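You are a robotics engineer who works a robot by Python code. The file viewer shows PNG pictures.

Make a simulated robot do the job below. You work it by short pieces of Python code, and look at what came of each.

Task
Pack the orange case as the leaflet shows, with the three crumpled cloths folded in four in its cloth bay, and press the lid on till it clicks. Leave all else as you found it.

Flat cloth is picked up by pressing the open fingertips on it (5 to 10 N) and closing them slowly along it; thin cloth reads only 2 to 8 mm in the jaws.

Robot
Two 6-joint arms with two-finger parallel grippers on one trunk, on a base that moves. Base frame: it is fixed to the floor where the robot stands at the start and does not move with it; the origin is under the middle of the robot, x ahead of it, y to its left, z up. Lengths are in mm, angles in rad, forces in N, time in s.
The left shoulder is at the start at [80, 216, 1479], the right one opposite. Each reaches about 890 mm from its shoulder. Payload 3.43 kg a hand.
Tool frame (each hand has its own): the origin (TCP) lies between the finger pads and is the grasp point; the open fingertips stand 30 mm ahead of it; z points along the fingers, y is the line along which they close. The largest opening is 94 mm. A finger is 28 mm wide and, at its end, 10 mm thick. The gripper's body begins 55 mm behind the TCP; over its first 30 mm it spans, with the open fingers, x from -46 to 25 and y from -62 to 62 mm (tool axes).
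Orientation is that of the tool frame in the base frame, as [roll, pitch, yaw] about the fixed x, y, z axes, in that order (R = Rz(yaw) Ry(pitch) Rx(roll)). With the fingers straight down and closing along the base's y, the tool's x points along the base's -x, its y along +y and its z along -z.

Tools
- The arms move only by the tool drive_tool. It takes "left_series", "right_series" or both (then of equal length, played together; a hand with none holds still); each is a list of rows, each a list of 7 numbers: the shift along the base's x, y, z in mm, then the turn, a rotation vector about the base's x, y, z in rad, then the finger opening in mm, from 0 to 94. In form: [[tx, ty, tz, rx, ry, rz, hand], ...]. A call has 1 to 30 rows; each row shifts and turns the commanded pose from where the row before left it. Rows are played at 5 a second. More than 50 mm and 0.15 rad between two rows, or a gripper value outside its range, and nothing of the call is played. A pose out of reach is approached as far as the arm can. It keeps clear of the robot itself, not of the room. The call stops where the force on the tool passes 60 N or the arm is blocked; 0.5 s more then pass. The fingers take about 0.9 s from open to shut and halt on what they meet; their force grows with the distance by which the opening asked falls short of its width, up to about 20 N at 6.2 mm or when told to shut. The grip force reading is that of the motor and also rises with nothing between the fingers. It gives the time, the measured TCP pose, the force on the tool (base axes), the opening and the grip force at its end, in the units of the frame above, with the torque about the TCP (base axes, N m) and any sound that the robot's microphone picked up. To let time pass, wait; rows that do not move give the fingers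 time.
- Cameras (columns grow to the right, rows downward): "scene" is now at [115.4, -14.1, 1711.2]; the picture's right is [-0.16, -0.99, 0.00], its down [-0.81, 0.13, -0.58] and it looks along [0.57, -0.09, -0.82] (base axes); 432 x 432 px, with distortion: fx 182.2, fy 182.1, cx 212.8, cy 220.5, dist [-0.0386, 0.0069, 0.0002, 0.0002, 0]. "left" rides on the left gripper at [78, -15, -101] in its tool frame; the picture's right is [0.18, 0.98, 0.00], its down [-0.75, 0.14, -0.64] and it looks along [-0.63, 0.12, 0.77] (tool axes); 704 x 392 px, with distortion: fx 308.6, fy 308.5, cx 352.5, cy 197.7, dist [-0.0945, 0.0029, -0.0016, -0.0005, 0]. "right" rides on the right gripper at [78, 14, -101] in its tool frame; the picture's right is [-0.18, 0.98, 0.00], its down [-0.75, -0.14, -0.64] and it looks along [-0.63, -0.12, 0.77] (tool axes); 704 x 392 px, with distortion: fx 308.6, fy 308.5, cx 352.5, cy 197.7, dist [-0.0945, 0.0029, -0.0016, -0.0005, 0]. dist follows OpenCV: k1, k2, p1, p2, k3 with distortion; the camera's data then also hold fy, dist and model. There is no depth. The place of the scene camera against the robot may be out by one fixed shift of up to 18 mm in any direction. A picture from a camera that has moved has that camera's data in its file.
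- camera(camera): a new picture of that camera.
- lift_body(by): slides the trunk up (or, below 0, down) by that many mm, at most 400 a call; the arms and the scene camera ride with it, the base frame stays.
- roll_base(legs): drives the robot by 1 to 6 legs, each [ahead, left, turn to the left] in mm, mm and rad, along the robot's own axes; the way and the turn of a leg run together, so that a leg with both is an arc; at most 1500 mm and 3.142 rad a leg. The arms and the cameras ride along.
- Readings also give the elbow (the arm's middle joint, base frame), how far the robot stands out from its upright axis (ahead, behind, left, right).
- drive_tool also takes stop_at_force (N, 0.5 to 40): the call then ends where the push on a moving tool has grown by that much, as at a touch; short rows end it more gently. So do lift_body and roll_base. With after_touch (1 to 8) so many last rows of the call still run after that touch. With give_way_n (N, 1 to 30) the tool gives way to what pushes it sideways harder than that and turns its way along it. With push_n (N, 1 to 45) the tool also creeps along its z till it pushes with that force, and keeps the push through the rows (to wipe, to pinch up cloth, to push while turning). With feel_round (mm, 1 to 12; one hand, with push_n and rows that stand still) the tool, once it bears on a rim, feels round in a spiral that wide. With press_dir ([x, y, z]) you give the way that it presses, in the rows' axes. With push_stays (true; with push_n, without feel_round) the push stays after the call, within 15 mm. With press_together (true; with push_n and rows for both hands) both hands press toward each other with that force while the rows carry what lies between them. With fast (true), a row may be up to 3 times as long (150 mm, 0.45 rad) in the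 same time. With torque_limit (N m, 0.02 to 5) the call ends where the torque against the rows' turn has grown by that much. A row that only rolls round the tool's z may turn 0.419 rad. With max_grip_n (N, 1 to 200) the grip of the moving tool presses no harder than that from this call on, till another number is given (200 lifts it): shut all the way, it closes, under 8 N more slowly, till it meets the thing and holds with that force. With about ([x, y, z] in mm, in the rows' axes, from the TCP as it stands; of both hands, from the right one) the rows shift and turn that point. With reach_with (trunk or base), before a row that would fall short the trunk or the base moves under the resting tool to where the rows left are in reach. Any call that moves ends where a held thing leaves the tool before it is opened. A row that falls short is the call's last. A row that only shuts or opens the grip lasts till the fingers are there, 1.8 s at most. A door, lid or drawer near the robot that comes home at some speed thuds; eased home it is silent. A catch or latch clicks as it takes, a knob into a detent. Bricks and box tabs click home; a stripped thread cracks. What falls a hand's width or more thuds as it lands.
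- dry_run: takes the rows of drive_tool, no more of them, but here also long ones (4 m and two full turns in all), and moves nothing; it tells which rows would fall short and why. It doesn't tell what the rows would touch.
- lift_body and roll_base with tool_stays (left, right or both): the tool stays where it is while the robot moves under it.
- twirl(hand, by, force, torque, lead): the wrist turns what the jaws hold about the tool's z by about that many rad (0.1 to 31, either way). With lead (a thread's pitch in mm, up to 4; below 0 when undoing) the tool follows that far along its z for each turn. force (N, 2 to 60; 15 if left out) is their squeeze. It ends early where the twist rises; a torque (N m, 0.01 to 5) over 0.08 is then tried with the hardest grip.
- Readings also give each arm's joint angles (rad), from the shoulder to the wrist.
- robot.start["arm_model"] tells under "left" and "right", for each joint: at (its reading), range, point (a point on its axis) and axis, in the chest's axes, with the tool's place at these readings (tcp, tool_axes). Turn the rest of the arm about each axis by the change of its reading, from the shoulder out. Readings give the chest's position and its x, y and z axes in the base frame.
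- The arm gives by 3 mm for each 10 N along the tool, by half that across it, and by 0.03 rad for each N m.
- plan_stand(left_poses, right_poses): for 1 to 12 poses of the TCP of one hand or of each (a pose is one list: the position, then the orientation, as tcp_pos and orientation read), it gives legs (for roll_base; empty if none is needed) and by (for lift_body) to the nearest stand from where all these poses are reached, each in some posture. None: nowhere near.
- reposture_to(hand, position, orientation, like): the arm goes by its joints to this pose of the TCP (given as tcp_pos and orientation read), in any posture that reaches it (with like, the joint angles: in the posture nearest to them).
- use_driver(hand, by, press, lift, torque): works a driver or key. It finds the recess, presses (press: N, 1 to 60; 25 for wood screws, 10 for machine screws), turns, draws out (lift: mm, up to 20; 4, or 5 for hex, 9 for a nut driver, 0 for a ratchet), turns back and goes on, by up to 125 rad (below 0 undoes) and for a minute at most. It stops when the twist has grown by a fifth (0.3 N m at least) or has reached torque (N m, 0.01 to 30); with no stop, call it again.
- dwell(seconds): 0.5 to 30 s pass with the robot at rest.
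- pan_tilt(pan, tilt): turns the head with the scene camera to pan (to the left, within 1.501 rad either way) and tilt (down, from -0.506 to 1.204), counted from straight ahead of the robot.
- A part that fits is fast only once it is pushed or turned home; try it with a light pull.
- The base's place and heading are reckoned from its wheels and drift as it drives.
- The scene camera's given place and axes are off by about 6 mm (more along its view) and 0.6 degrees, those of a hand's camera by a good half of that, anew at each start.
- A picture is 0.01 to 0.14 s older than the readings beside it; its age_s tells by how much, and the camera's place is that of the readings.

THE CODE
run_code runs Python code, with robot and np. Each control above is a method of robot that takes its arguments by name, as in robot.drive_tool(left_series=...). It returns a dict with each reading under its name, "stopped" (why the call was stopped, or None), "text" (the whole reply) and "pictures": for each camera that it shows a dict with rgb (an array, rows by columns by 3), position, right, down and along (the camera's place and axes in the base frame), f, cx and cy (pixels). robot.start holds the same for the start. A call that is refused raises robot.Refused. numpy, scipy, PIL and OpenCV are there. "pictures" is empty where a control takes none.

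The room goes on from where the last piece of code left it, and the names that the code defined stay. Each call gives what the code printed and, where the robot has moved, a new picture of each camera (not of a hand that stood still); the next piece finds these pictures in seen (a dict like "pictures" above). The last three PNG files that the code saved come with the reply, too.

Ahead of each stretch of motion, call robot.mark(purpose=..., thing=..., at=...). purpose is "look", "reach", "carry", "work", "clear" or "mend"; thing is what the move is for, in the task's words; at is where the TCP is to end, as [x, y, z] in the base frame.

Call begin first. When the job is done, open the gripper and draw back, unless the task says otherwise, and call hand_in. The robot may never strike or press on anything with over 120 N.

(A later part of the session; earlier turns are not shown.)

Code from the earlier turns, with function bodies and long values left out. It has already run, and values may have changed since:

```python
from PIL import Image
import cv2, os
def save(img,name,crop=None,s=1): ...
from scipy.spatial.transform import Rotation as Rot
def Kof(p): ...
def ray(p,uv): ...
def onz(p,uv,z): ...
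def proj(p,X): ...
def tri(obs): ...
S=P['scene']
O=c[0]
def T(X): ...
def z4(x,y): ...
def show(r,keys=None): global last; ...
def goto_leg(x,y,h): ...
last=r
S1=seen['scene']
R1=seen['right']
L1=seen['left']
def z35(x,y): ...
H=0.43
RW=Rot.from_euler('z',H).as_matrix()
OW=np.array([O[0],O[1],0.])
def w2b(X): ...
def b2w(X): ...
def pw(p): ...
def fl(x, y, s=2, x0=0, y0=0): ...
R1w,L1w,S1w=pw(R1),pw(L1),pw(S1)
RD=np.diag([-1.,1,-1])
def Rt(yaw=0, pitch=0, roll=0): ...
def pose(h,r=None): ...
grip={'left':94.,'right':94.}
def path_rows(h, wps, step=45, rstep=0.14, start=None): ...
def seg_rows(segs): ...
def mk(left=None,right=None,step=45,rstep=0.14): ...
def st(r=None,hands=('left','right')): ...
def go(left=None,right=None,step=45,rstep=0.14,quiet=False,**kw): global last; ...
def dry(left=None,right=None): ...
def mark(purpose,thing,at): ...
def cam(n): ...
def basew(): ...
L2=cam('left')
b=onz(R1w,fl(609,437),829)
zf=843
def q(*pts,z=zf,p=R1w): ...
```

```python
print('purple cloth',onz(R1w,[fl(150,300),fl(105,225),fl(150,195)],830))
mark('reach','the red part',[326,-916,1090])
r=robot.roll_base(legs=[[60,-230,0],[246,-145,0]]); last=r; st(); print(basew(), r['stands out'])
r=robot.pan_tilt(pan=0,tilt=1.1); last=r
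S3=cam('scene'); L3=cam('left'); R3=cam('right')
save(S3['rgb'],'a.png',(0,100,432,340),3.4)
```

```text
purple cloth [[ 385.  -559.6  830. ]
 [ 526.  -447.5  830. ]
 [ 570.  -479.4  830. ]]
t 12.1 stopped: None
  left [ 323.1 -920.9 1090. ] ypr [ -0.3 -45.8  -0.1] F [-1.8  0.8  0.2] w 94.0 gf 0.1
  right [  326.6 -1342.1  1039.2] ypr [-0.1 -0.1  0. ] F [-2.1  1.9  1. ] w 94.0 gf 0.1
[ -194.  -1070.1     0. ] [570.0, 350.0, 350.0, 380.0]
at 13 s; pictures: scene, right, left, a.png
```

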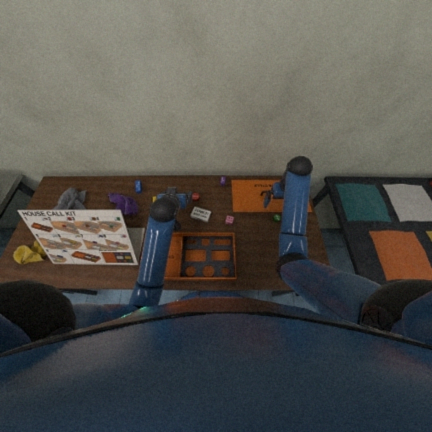

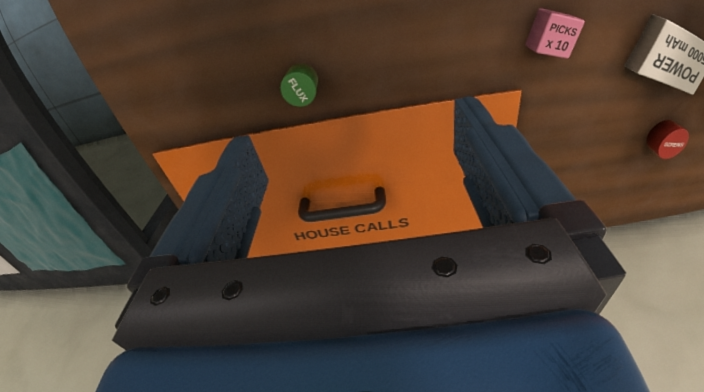

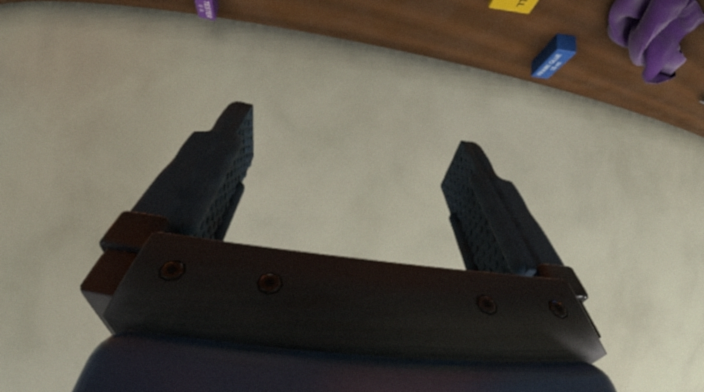

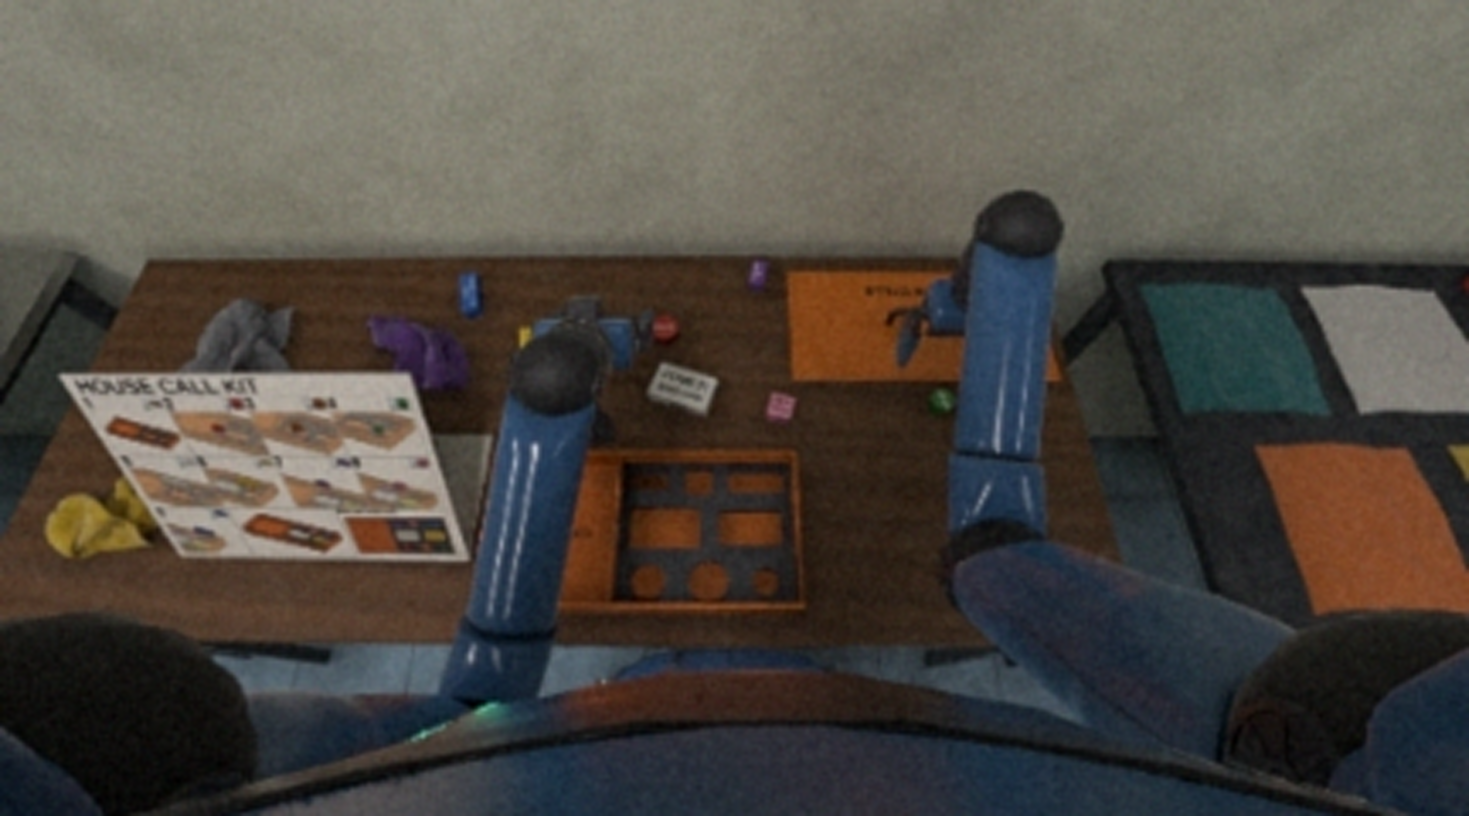

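```python
from scipy.optimize import least_squares
AM=robot.start['arm_model']
def fk(h,qq):
    m=AM[h]; R=np.eye(3); t=np.zeros(3); pts=[]
    for i in range(7):
        p=np.array(m['point'][i]); pts.append(R@p+t)
        a=np.array(m['axis'][i])
        if np.linalg.norm(a)<.5: continue
        Ri=Rot.from_rotvec(a/np.linalg.norm(a)*(qq[i]-m['at'][i])).as_matrix()
        t=R@(p-Ri@p)+t; R=R@Ri
    return R@np.array(m['tcp'])+t, R@np.array(m['tool_axes']).T, np.array(pts)
def chestw(): return b2w(last['chest position']), np.arctan2(last['chest axes'][0][1],last['chest axes'][0][0])-H
def ik(h,p,R,chest=None,hd=None,q0=None):
    c,hh=chestw()
    if chest is not None: c=np.array(chest,float); hh=0
    if hd is not None: hh=hd
    Rc=Rot.from_euler('z',hh).as_matrix(); pc=Rc.T@(np.array(p,float)-c); Rr=Rc.T@R
    idx=[0,1,3,4,5,6]; rg=np.array(AM[h]['range'])[idx]
    q0=np.array(last[h+'_joint angles'] if q0 is None else q0,float)
    def f(x):
        qq=np.zeros(7); qq[idx]=x; a,b,_=fk(h,qq)
        return np.r_[a-pc,200*Rot.from_matrix(b@Rr.T).as_rotvec()]
    s=least_squares(f,np.clip(q0[idx],rg[:,0]+.03,rg[:,1]-.03),bounds=(rg[:,0]+.02,rg[:,1]-.02))
    qq=np.zeros(7); qq[idx]=s.x; pts=fk(h,qq)[2]@Rc.T+c
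    return np.linalg.norm(s.fun),qq,pts
def leafclear(pts,p):
    # least distance of the arm's axis to the leaflet board
    A=np.array([116,-293,825.]);B=np.array([265,-293,1102.]);e=B-A;Lb=np.linalg.norm(e);e/=Lb
    best=1e9
    ch=[pts[1],pts[3],pts[5],np.array(p,float)]
    for a,b in zip(ch[:-1],ch[1:]):
        X=a+(b-a)*np.linspace(0,1,30)[:,None]
        s=np.clip((X-A)@e,0,Lb); y=np.clip(X[:,1],-715,-293); Q=A+s[:,None]*e; Q[:,1]=y
        best=min(best,np.linalg.norm(X-Q,axis=1).min())
    return best
def chk(h,p,R,**k):
    e,qq,pts=ik(h,p,R,**k); print(h,np.array(p),'err %.1f'%e,np.round(qq,2).tolist(),'elbow',pts[3],'leaf %.0f'%leafclear(pts,p)); return e
print(chestw(),S3['position'])
def z34(x,y): return ((x+.5)/3.4-.5,100+(y+.5)/3.4-.5)
for n,a,b in [('red',(668,139),(665,326)),('pink',(560,36),(782,406)),('green',(298,88),(942,401)),('lidFL',(521,91),(791,380)),('lidFR',(153,153),(1060,380))]:
    print(n,tri([(R3,a),(S3,z34(*b))]),onz(R3,a,850),onz(S3,z34(*b),850))
print(onz(S3,[z34(805,608),z34(795,451)],874))
print(tri([(R3,(668,139)),(L2,(124,46))]))
for cz in (1479,1420,1380):
    chk('left',[475,-955,862],Rt(0,0.15),chest=[-194,-1070,cz]); chk('left',[400,-945,940],Rt(0,0.15),chest=[-194,-1070,cz]);chk('left',[75,-958,940],Rt(0,0.15),chest=[-194,-1070,cz])
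```

```text
(array([ -193.8, -1067.4,  1478.6]), np.float64(-0.0028511434307032513)) [  -89.8 -1067.6  1699.5]
red (array([ 490.5, -969.2,  843.2]), [np.float64(11.312035310941747), np.float64(11.312035310941686)]) [ 471.1 -984.2  850. ] [ 499.5 -969.9  850. ]
pink (array([  338.8, -1156.8,   861.4]), [np.float64(4.766831707763998), np.float64(4.766831707764038)]) [  337.5 -1152.4   850. ] [  349.9 -1156.9   850. ]
green (array([  324. , -1381.5,   914.4]), [np.float64(0.4343809694985339), np.float64(0.4343809694980788)]) [  345.  -1397.7   850. ] [  358.2 -1406.9   850. ]
lidFL (array([  397.4, -1175.2,   837.5]), [np.float64(5.179212295955101), np.float64(5.1792122959549385)]) [  385.8 -1183.3   850. ] [  396.1 -1173.2   850. ]
lidFR (array([  402.6, -1614.8,   822.7]), [np.float64(8.347888389799321), np.float64(8.3478883897992)]) [  381.8 -1583.3   850. ] [  395.9 -1603.5   850. ]
[[   43.6 -1171.5   874. ]
 [  264.1 -1170.    874. ]]
(array([ 480.2, -966.9,  830. ]), [np.float64(5.377987142851702), np.float64(5.377987142851817)])
left [ 475 -955  862] err 15.3 [-0.18, 0.83, 0.0, 0.22, -0.03, -0.86, 0.2] elbow [ 173.3 -906.  1261.7] leaf 225
left [ 400 -945  940] err 0.0 [-0.19, 0.39, 0.0, 1.25, -0.03, -1.49, 0.19] elbow [  55.5 -886.1 1158.4] leaf 212
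left [  75 -958  940] err 0.0 [-0.58, -0.47, 0.0, 2.17, -0.08, -1.57, 0.57] elbow [-223.2 -783.  1138.9] leaf 259
left [ 475 -955  862] err 0.0 [-0.18, 0.72, 0.0, 0.63, -0.03, -1.2, 0.19] elbow [ 147.8 -901.5 1171.6] leaf 208
left [ 400 -945  940] err 0.0 [-0.19, 0.4, 0.0, 1.42, -0.03, -1.67, 0.18] elbow [  57.8 -886.6 1100.7] leaf 208
left [  75 -958  940] err 0.0 [-0.58, -0.45, 0.0, 2.34, -0.08, -1.77, 0.56] elbow [-217.6 -786.7 1077.4] leaf 259
left [ 475 -955  862] err 0.0 [-0.18, 0.66, 0.0, 0.86, -0.03, -1.37, 0.18] elbow [ 134.  -899.1 1117.4] leaf 204
left [ 400 -945  940] err 0.0 [-0.19, 0.42, 0.0, 1.51, -0.03, -1.79, 0.18] elbow [  64.6 -887.8 1064.6] leaf 206
left [  75 -958  940] err 0.0 [-0.58, -0.41, 0.0, 2.45, -0.09, -1.91, 0.55] elbow [-207.  -793.6 1033.1] leaf 259
at 13 s; pictures: none, as the robot has not moved
```

```python
mark('reach','the red part',[478,-968,860])
r=robot.lift_body(by=-80); last=r
r=go(left=[([395,-935,975],Rt(0,0.1),70)])
L4=cam('left'); R4=cam('right')
save(L4['rgb'][::-1,::-1],'a.png',(0,132,704,392),2.2)
```

```text
t 16.3 stopped: None
  left [ 395.8 -935.5  974.2] ypr [-0.1 -5.8  0.1] F [-0.6  0.6 -1. ] w 70.0 gf 0.0
  > left joints allow a turn about the tool's z of: [3.142, -2.793]
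at 16 s; pictures: scene, right, left, a.png
```

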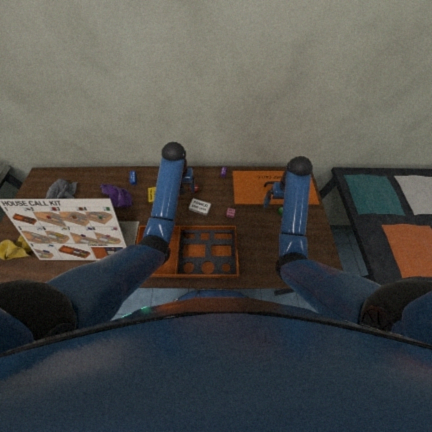

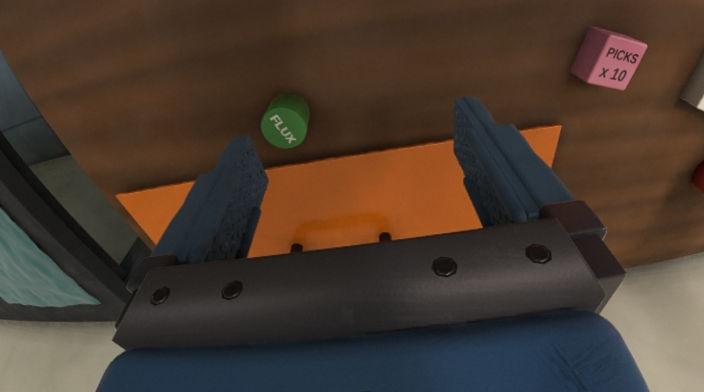

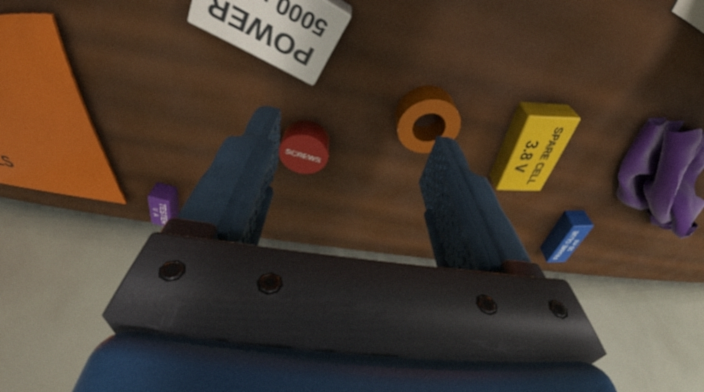

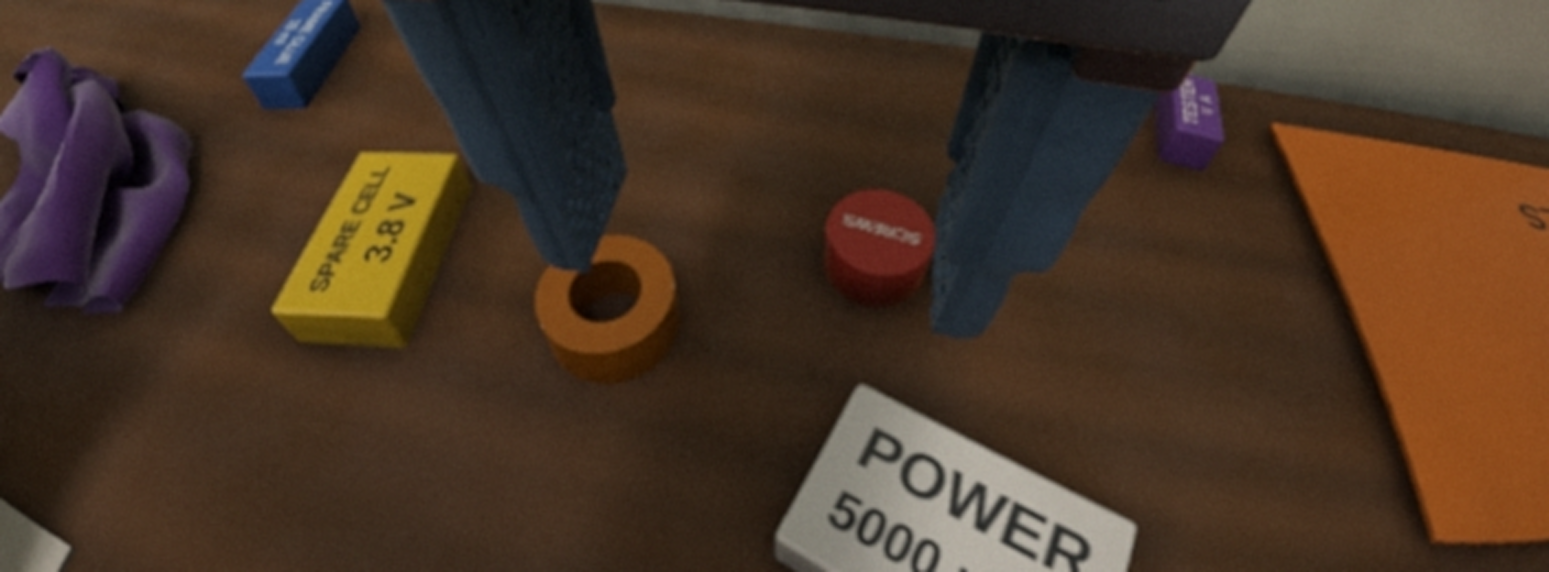

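```python
from PIL import ImageDraw
def ortho(p,z,xr,yr,s=4,grid=20,name=None,pts=None):
    xs=np.arange(xr[1],xr[0],-1/s); ys=np.arange(yr[1],yr[0],-1/s)
    X,Y=np.meshgrid(xs,ys,indexing='ij'); uv=proj(p,np.stack([X,Y,np.full_like(X,z)],-1).reshape(-1,3)).reshape(*X.shape,2).astype(np.float32)
    im=cv2.remap(p['rgb'],uv[...,0],uv[...,1],cv2.INTER_CUBIC)
    if grid is None: return im
    I=Image.fromarray(im); d=ImageDraw.Draw(I,'RGBA')
    for x in np.arange(np.ceil(xr[0]/grid)*grid,xr[1],grid):
        r_=(xr[1]-x)*s; d.line([(0,r_),(I.width,r_)],fill=(255,255,255,45)); d.text((2,r_-11),'%d'%x,fill=(255,255,0))
    for y in np.arange(np.ceil(yr[0]/grid)*grid,yr[1],grid):
        c_=(yr[1]-y)*s; d.line([(c_,0),(c_,I.height)],fill=(255,255,255,45)); d.text((c_+2,2),'%d'%y,fill=(255,255,0))
    for q_ in (pts or []):
        c_=(yr[1]-q_[1])*s; r_=(xr[1]-q_[0])*s; d.ellipse([c_-3,r_-3,c_+3,r_+3],outline=(0,255,0))
    if name: I.save(name)
    return I
def f4(x,y): return fl(x,y,2.2,0,132)
print('lidFL',tri([(R3,(521,91)),(R4,(561,126)),(L4,f4(1432,540))]))
print('lidFR',tri([(R3,(153,153)),(R4,(117,194))]))
print('green',tri([(R3,(298,89)),(R4,(284,125))]))
print('pink corner',tri([(R3,(585,20)),(R4,(647,41))]),tri([(R3,(572,58)),(R4,(628,90))]))
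print('red',tri([(R3,(673,143)),(L4,f4(881,229))]))
print('white',tri([(R3,(692,96)),(L4,f4(1137,528))]))
print('yellow',tri([(L3,(529,14)),(L4,f4(358,153))]))
save(R3['rgb'],'a.png',(500,0,704,180),5)
save(R4['rgb'],'b.png',(500,0,704,180),5)
save(L3['rgb'],'c.png',(470,0,704,100),5)
```

```text
lidFL (array([  395.1, -1173.5,   830.3]), [np.float64(0.1079884836773339), np.float64(0.2892780429148668), np.float64(0.3022707561571467)])
lidFR (array([  393.8, -1606. ,   824.2]), [np.float64(0.23802480466754633), np.float64(0.23802480466762857)])
green (array([  351.1, -1401.7,   834.6]), [np.float64(0.019543729295847516), np.float64(0.01954372929608273)])
pink corner (array([  328.1, -1121.9,   838. ]), [np.float64(0.9769429917179224), np.float64(0.9769429917180013)]) (array([  360.9, -1134.1,   846.3]), [np.float64(0.05977218814781598), np.float64(0.059772188147592734)])
red (array([ 484.4, -966.6,  845.9]), [np.float64(2.3225634064686105), np.float64(2.322563406468721)])
white (array([  377.9, -1033.2,   896.9]), [np.float64(9.950562065389514), np.float64(9.950562065389528)])
yellow (array([ 482.9, -725.9,  845. ]), [np.float64(0.8751635580821637), np.float64(0.8751635580819629)])
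at 16 s; pictures: a.png, b.png, c.png
```

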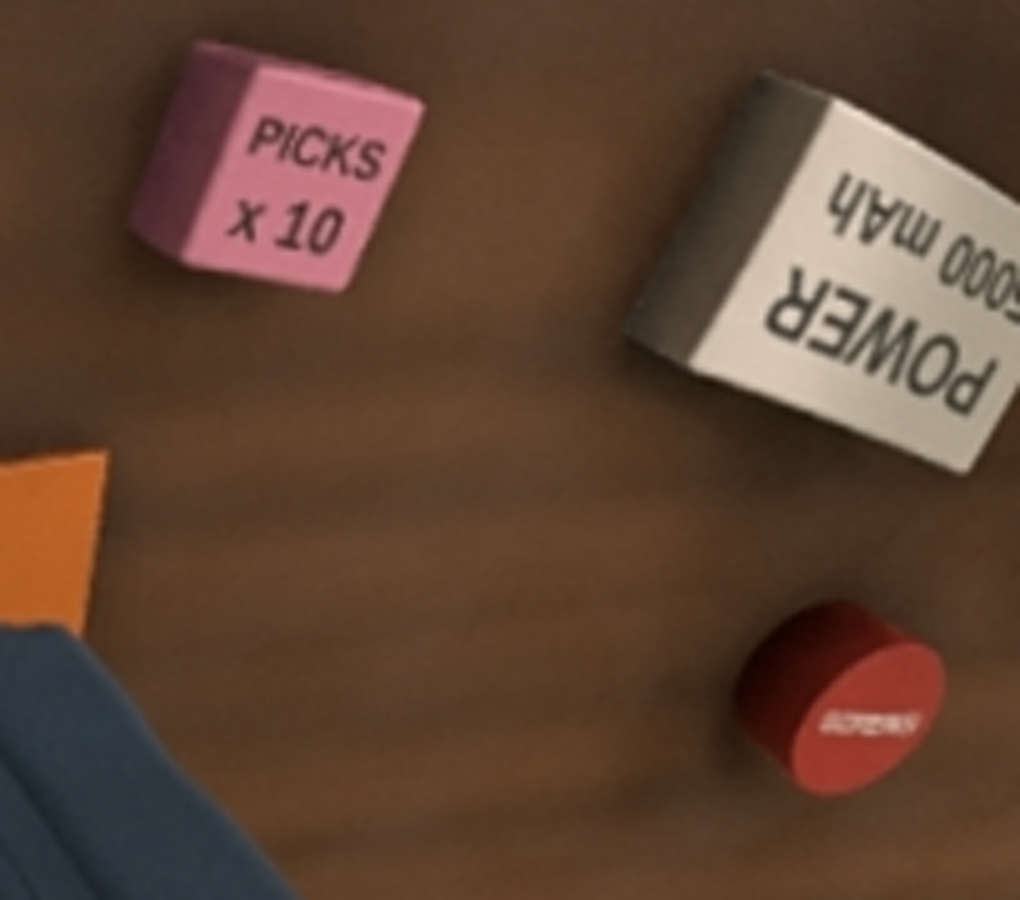

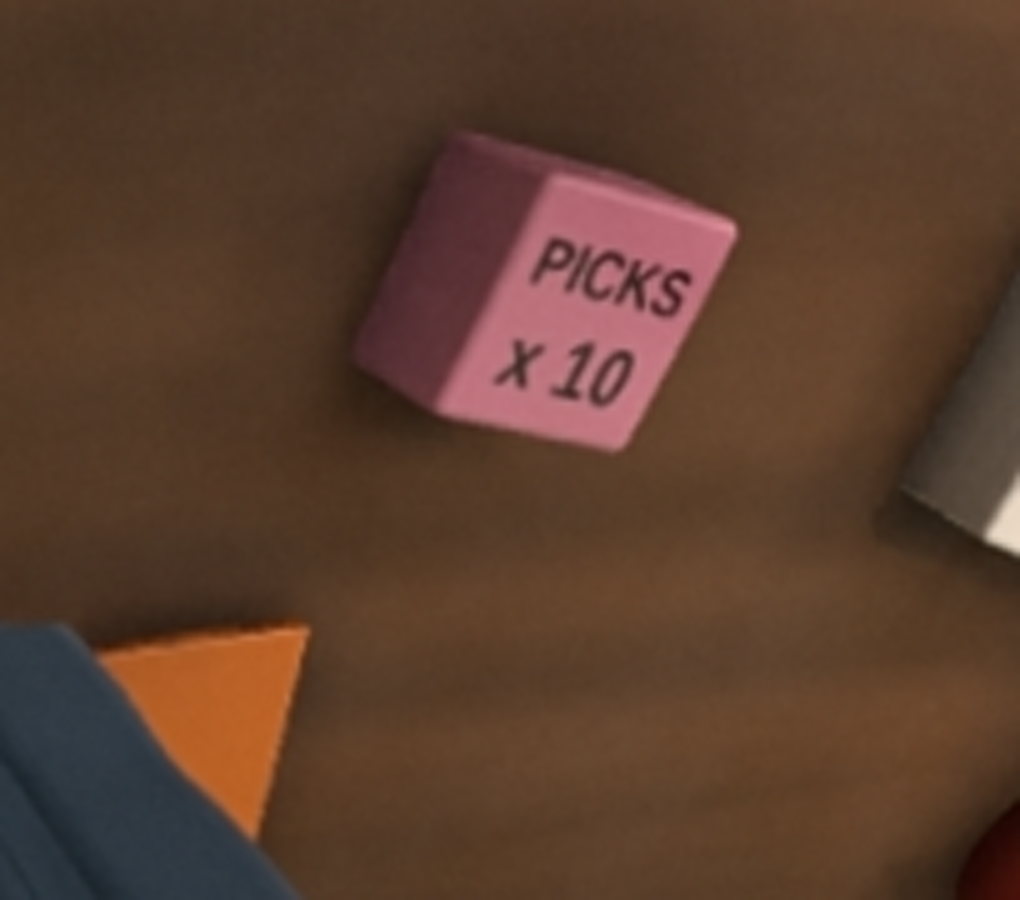

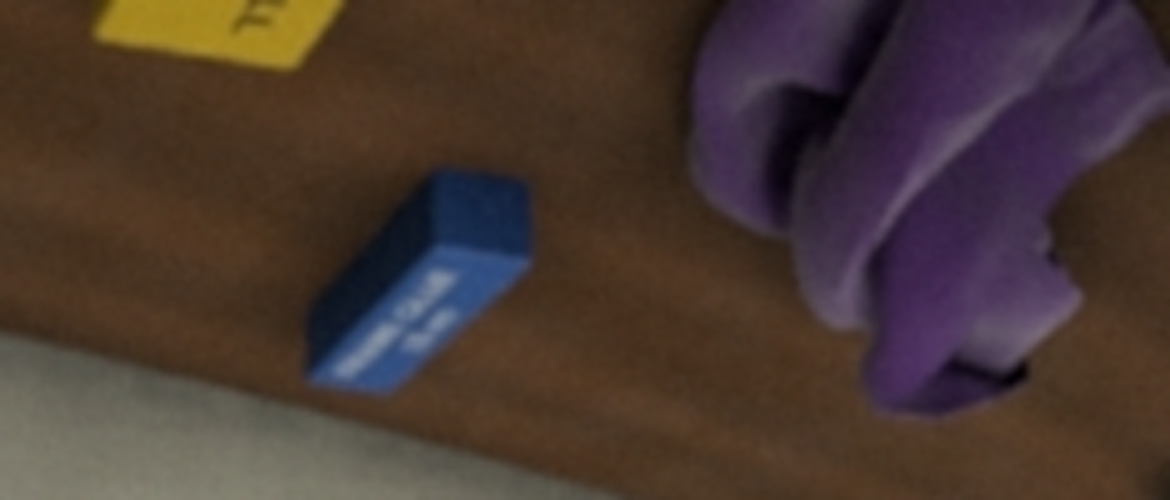

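```python
def cp(x,y,x0,y0,s): return (x0+(x+.5)/s-.5,y0+(y+.5)/s-.5)
a=lambda x,y:cp(x,y,500,0,5); c5=lambda x,y:cp(x,y,470,0,5)
def t(n,*o): X,e=tri(o); print(n,X,np.array(e)); return X
t('white far right top',(R3,a(691,366)),(L4,f4(1137,528)))
t('white far left top',(R3,a(968,476)),(L4,f4(862,383)))
for n,p1,p2 in [('pink t1',(427,104),(740,226)),('pink t2',(343,294),(623,453)),('pink t3',(183,262),(437,412)),('pink t4',(256,66),(550,172)),('pink b4',(198,41),(460,130)),('pink b3',(130,225),(354,358)),('white b',(626,329),(901,489)),('white t',(691,366),(985,538))]:
    t(n,(R3,a(*p1)),(R4,a(*p2)))
t('yellow t fl',(L3,c5(297,71)),(L4,f4(358,153)))
t('yellow t fr',(L3,c5(93,38)),(L4,f4(459,153)))
t('blue t nl',(L3,c5(533,259)),(L4,f4(242,77)))
t('blue t nr',(L3,c5(438,246)),(L4,f4(288,76)))
t('blue b nr',(L3,c5(436,169)),(L4,f4(307,107)))
t('red',(R3,a(869,719)),(L4,f4(881,231)))
ortho(L4,846,(340,640),(-1160,-600),s=2.7,name='a.png');
```

```text
white far right top [  384.9 -1054.4   845.3] [0.3 0.3]
white far left top [ 418.5 -965.1  845.1] [0.8 0.8]
pink t1 [  327.4 -1127.3   845.6] [0. 0.]
pink t2 [  360.2 -1138.8   847.7] [0.1 0.1]
pink t3 [  350.4 -1171.4   846.6] [0.2 0.2]
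pink t4 [  316.8 -1162.9   847.7] [0.2 0.2]
pink b4 [  315.8 -1163.6   827.4] [0.2 0.2]
pink b3 [  349.1 -1172.5   825.5] [0.1 0.1]
white b [  383.7 -1056.6   826.2] [0.5 0.5]
white t [  385.1 -1053.5   844.2] [0. 0.]
yellow t fl [ 483.  -725.8  844.8] [1. 1.]
yellow t fr [ 496.6 -770.4  840.1] [1.2 1.2]
blue t nl [ 519.  -625.4  846.1] [1.3 1.3]
blue t nr [ 526.7 -649.6  844.6] [0.9 0.9]
blue b nr [ 527.5 -649.4  821.1] [1.1 1.1]
red [ 483.9 -966.6  846.3] [1.6 1.6]
at 16 s; pictures: a.png
```

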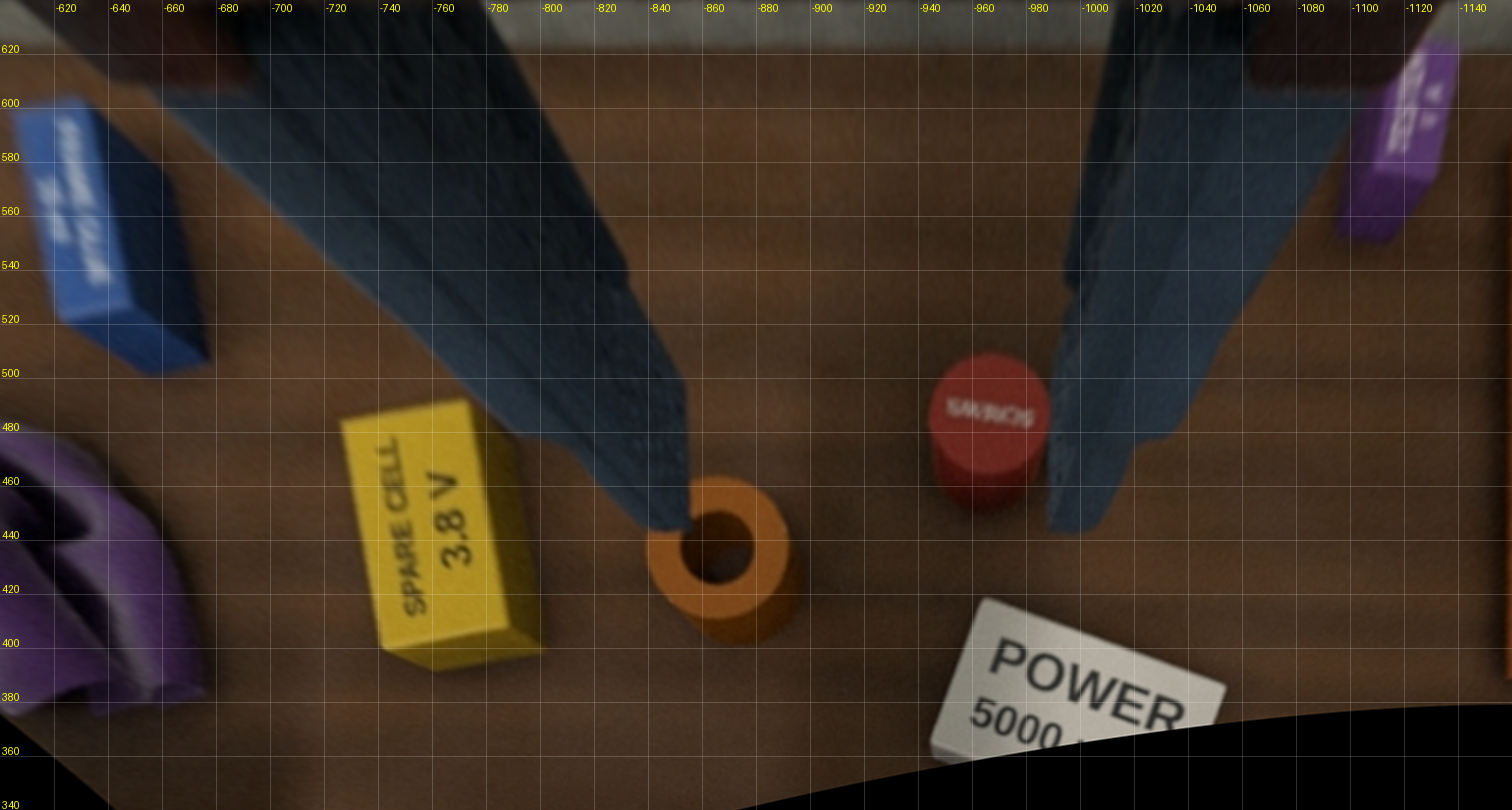

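```python
mark('reach','the red part',[483,-966,864])
r=go(left=[([483,-966,895],Rt(0,0.1),64)])
L5=cam('left')
ortho(L5,846,(440,540),(-1030,-900),s=8,grid=10,name='a.png');
```

```text
t 17.4 stopped: None
  left [ 481.9 -965.9  894.2] ypr [-0.1 -5.5  0.2] F [-0.4  0.7 -0.8] w 64.0 gf 0.0
  > left joints allow a turn about the tool's z of: [3.142, -2.793]
at 17 s; pictures: scene, left, a.png
```

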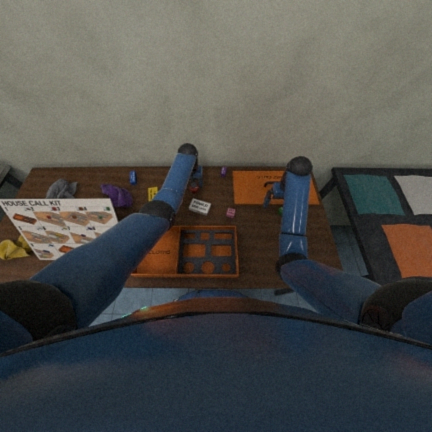

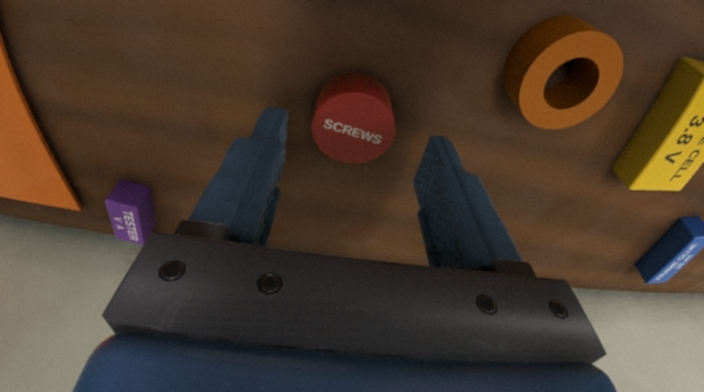

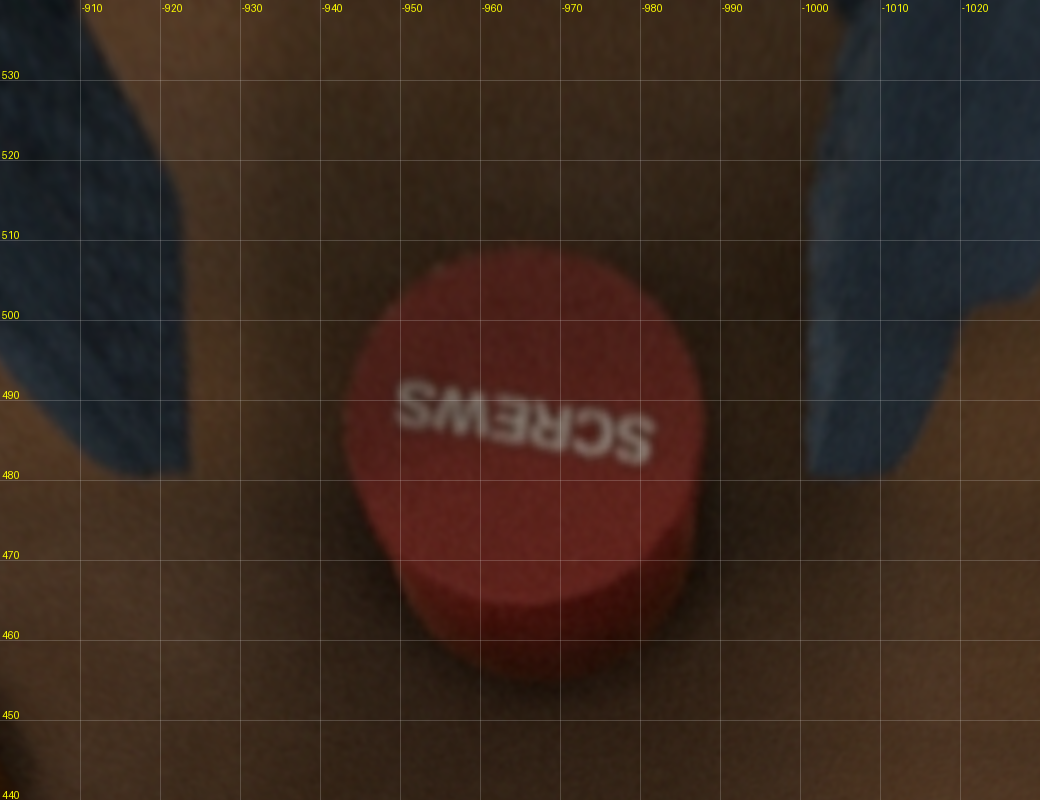

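```python
r=go(left=[([483.5,-966.5,865],Rt(0,0.1),64,2)])
r=go(left=[(None,None,0)],max_grip_n=12)
L6=cam('left'); pg,Rg=pose('left')
if r['left_grip_width']>35:
    mark('carry','the red part',[72,-960,872])
    r=go(left=[(pg+[-10,0,45],None,0),(pg+[-60,2,80],None,0),([160,-960,945],None,0),([100,-960,935],None,0)])
    L7=cam('left')
    ortho(L7,838,(20,260),(-1170,-880),s=5,grid=10,name='a.png');
```

```text
t 18.2 stopped: None
  left [ 483.9 -965.8  865.5] ypr [ 0.4 -5.6 -0.3] F [-0.9  0.6 -0.9] w 64.0 gf 0.1
  > left joints allow a turn about the tool's z of: [3.142, -2.793]
t 19.6 stopped: None
  left [ 483.  -966.1  866.2] ypr [ 0.4 -6.2 -0.3] F [-0.3 -0.9  1.4] w 42.5 gf 11.0
  > left joints allow a turn about the tool's z of: [3.142, -2.793]
t 22.5 stopped: None
  left [ 100.4 -960.2  935. ] ypr [ 0.5 -5.9 -0.3] F [-0.5 -0.2 -0.9] w 42.5 gf 11.3
  > left joints allow a turn about the tool's z of: [3.491, -2.443]
at 22 s; pictures: scene, left, a.png
```

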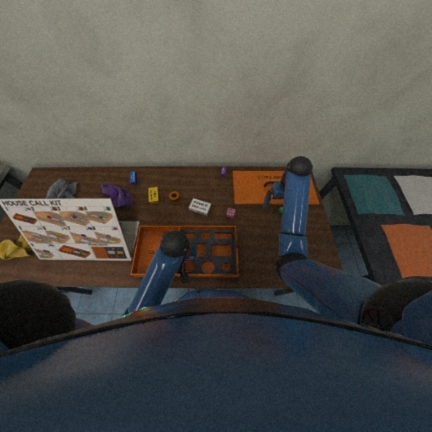

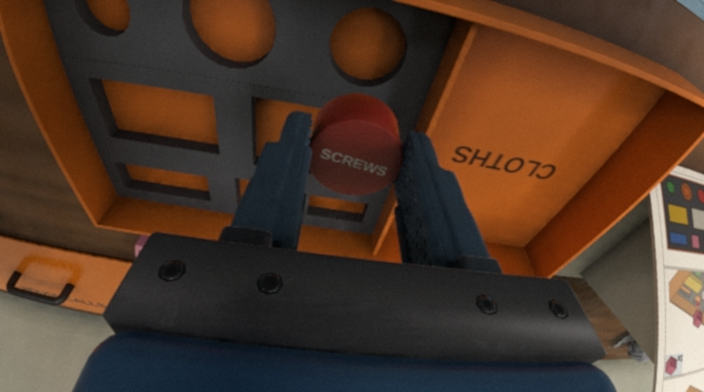

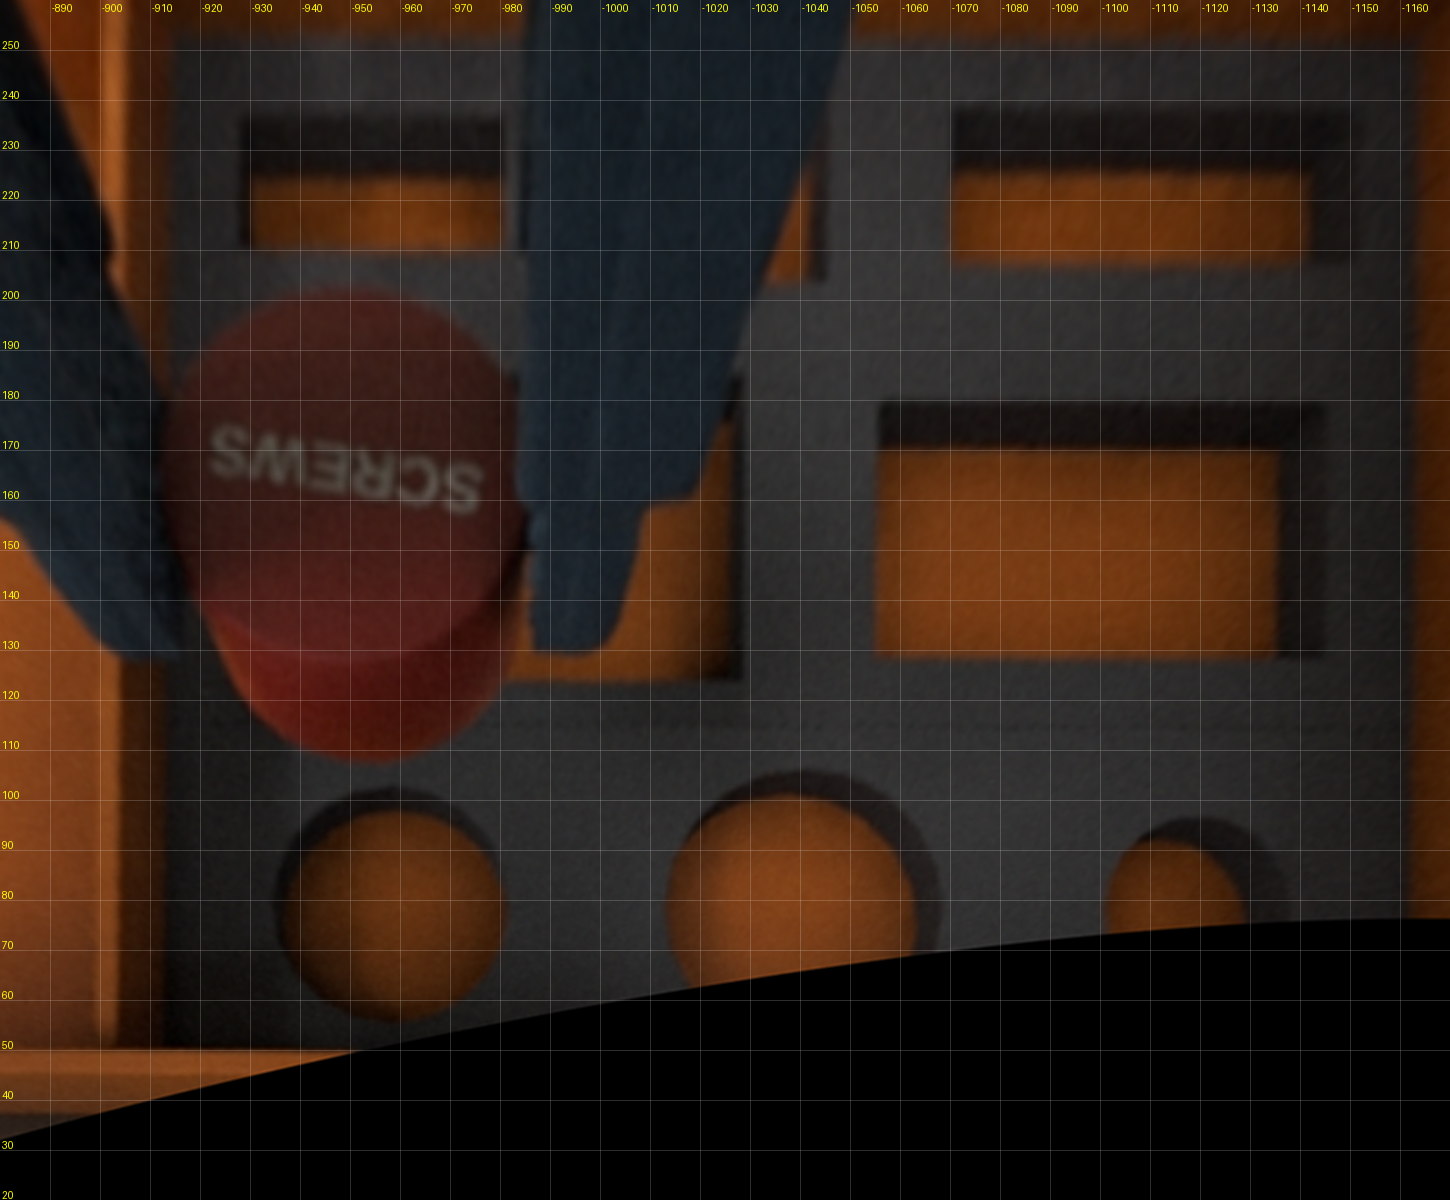

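```python
def rez(p,xy,z0,z1): c=p['position']; X=np.array([xy[0],xy[1],z0]); return c+(X-c)*(z1-c[2])/(z0-c[2])
p7,R7=pose('left')
top=rez(L7,(165.3,-948.8),838,846+p7[2]-pg[2]); pk=rez(L7,(79.2,-958.2),838,839)
print(top,top-p7,pk)
tgt=np.r_[pk[:2]-(top-p7)[:2],pg[2]+22]; print(tgt)
r=go(left=[(tgt+[0,0,25],None,0),(tgt,None,0,2)])
L8=cam('left'); p8,R8=pose('left'); dz=p8[2]-pg[2]
A=ortho(L8,839,(40,120),(-1000,-920),s=9,grid=10); B=ortho(L8,846+dz,(40,120),(-1000,-920),s=9,grid=10)
def hcat(ims,name):
    W=sum(i.width for i in ims); I=Image.new('RGB',(W,max(i.height for i in ims))); x=0
    for i in ims: I.paste(i,(x,0)); x+=i.width
    I.save(name)
def bright(I,g=0.6): return Image.fromarray((255*(np.array(I)/255.)**g).astype(np.uint8))
hcat([bright(A),bright(B)],'a.png')
```

```text
[ 103.8 -959.2  914.8] [  3.4   0.9 -20.2] [  78.9 -958.3  839. ]
[  75.5 -959.2  888.2]
t 23.5 stopped: None
  left [  75.4 -959.5  887.7] ypr [ 0.5 -6.  -0.3] F [0.1 0.  0.5] w 42.5 gf 11.3
  > left joints allow a turn about the tool's z of: [3.491, -2.443]
at 24 s; pictures: scene, left, a.png
```

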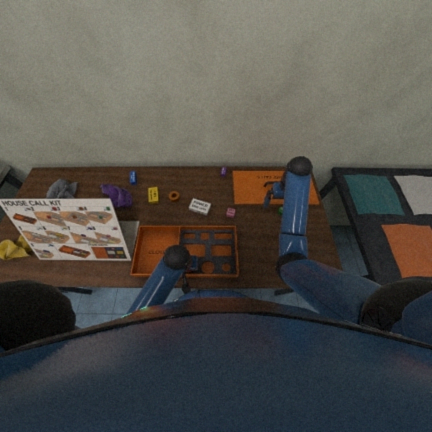

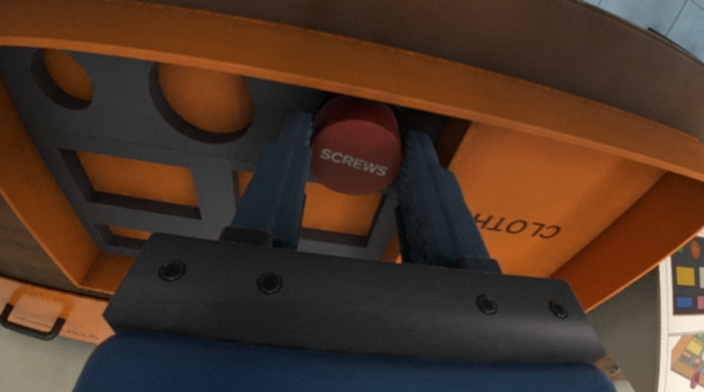

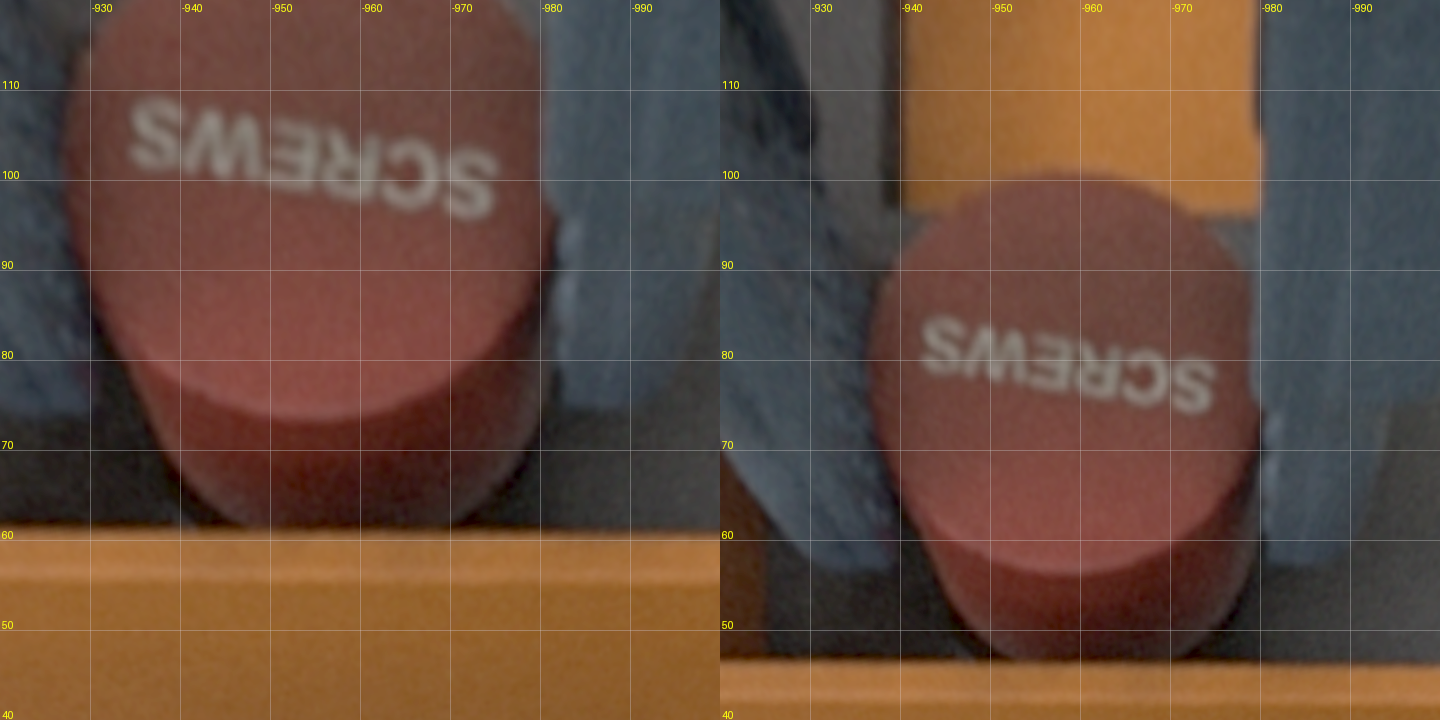

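```python
p,_=pose('left')
r=go(left=[([p[0],p[1]+.2,868],None,0,5)],stop_at_force=6)
```

```text
t 24.8 stopped: None
  left [  76.1 -959.5  870.3] ypr [ 0.5 -6.  -0.3] F [-0.3  0.6  4.9] w 42.5 gf 11.2
  > left joints allow a turn about the tool's z of: [3.491, -2.443]
at 25 s; pictures: scene, left
```

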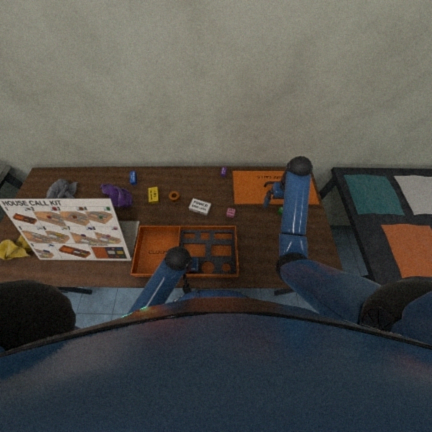

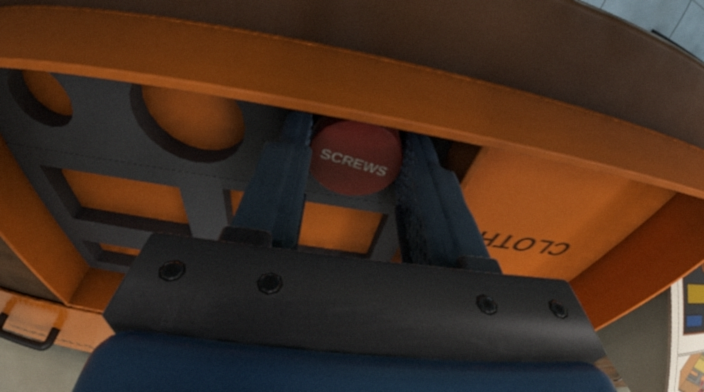

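```python
mark('clear','the red part',[76,-959,930])
r=go(left=[(None,None,52,2)],quiet=True)
p,_=pose('left')
r=go(left=[(p+[0,0,40],None,52),(p+[25,5,70],None,60)],quiet=True)
L9=cam('left')
mark('reach','the orange ring',[434,-866,865])
r=go(left=[([380,-875,935],Rt(0,0.1),72),([434,-866,895],Rt(0,0.1),72)])
L10=cam('left')
A=ortho(L9,849,(40,130),(-1010,-920),s=8,grid=10); B=ortho(L10,846,(395,485),(-910,-820),s=8,grid=10)
hcat([bright(A),bright(B)],'a.png')
```

```text
t 29.8 stopped: None
  left [ 434.6 -865.5  895.8] ypr [-0.1 -5.7 -0.1] F [0.3 0.3 0.2] w 72.5 gf 0.1
  > left joints allow a turn about the tool's z of: [2.967, -2.967]
at 30 s; pictures: scene, left, a.png
```

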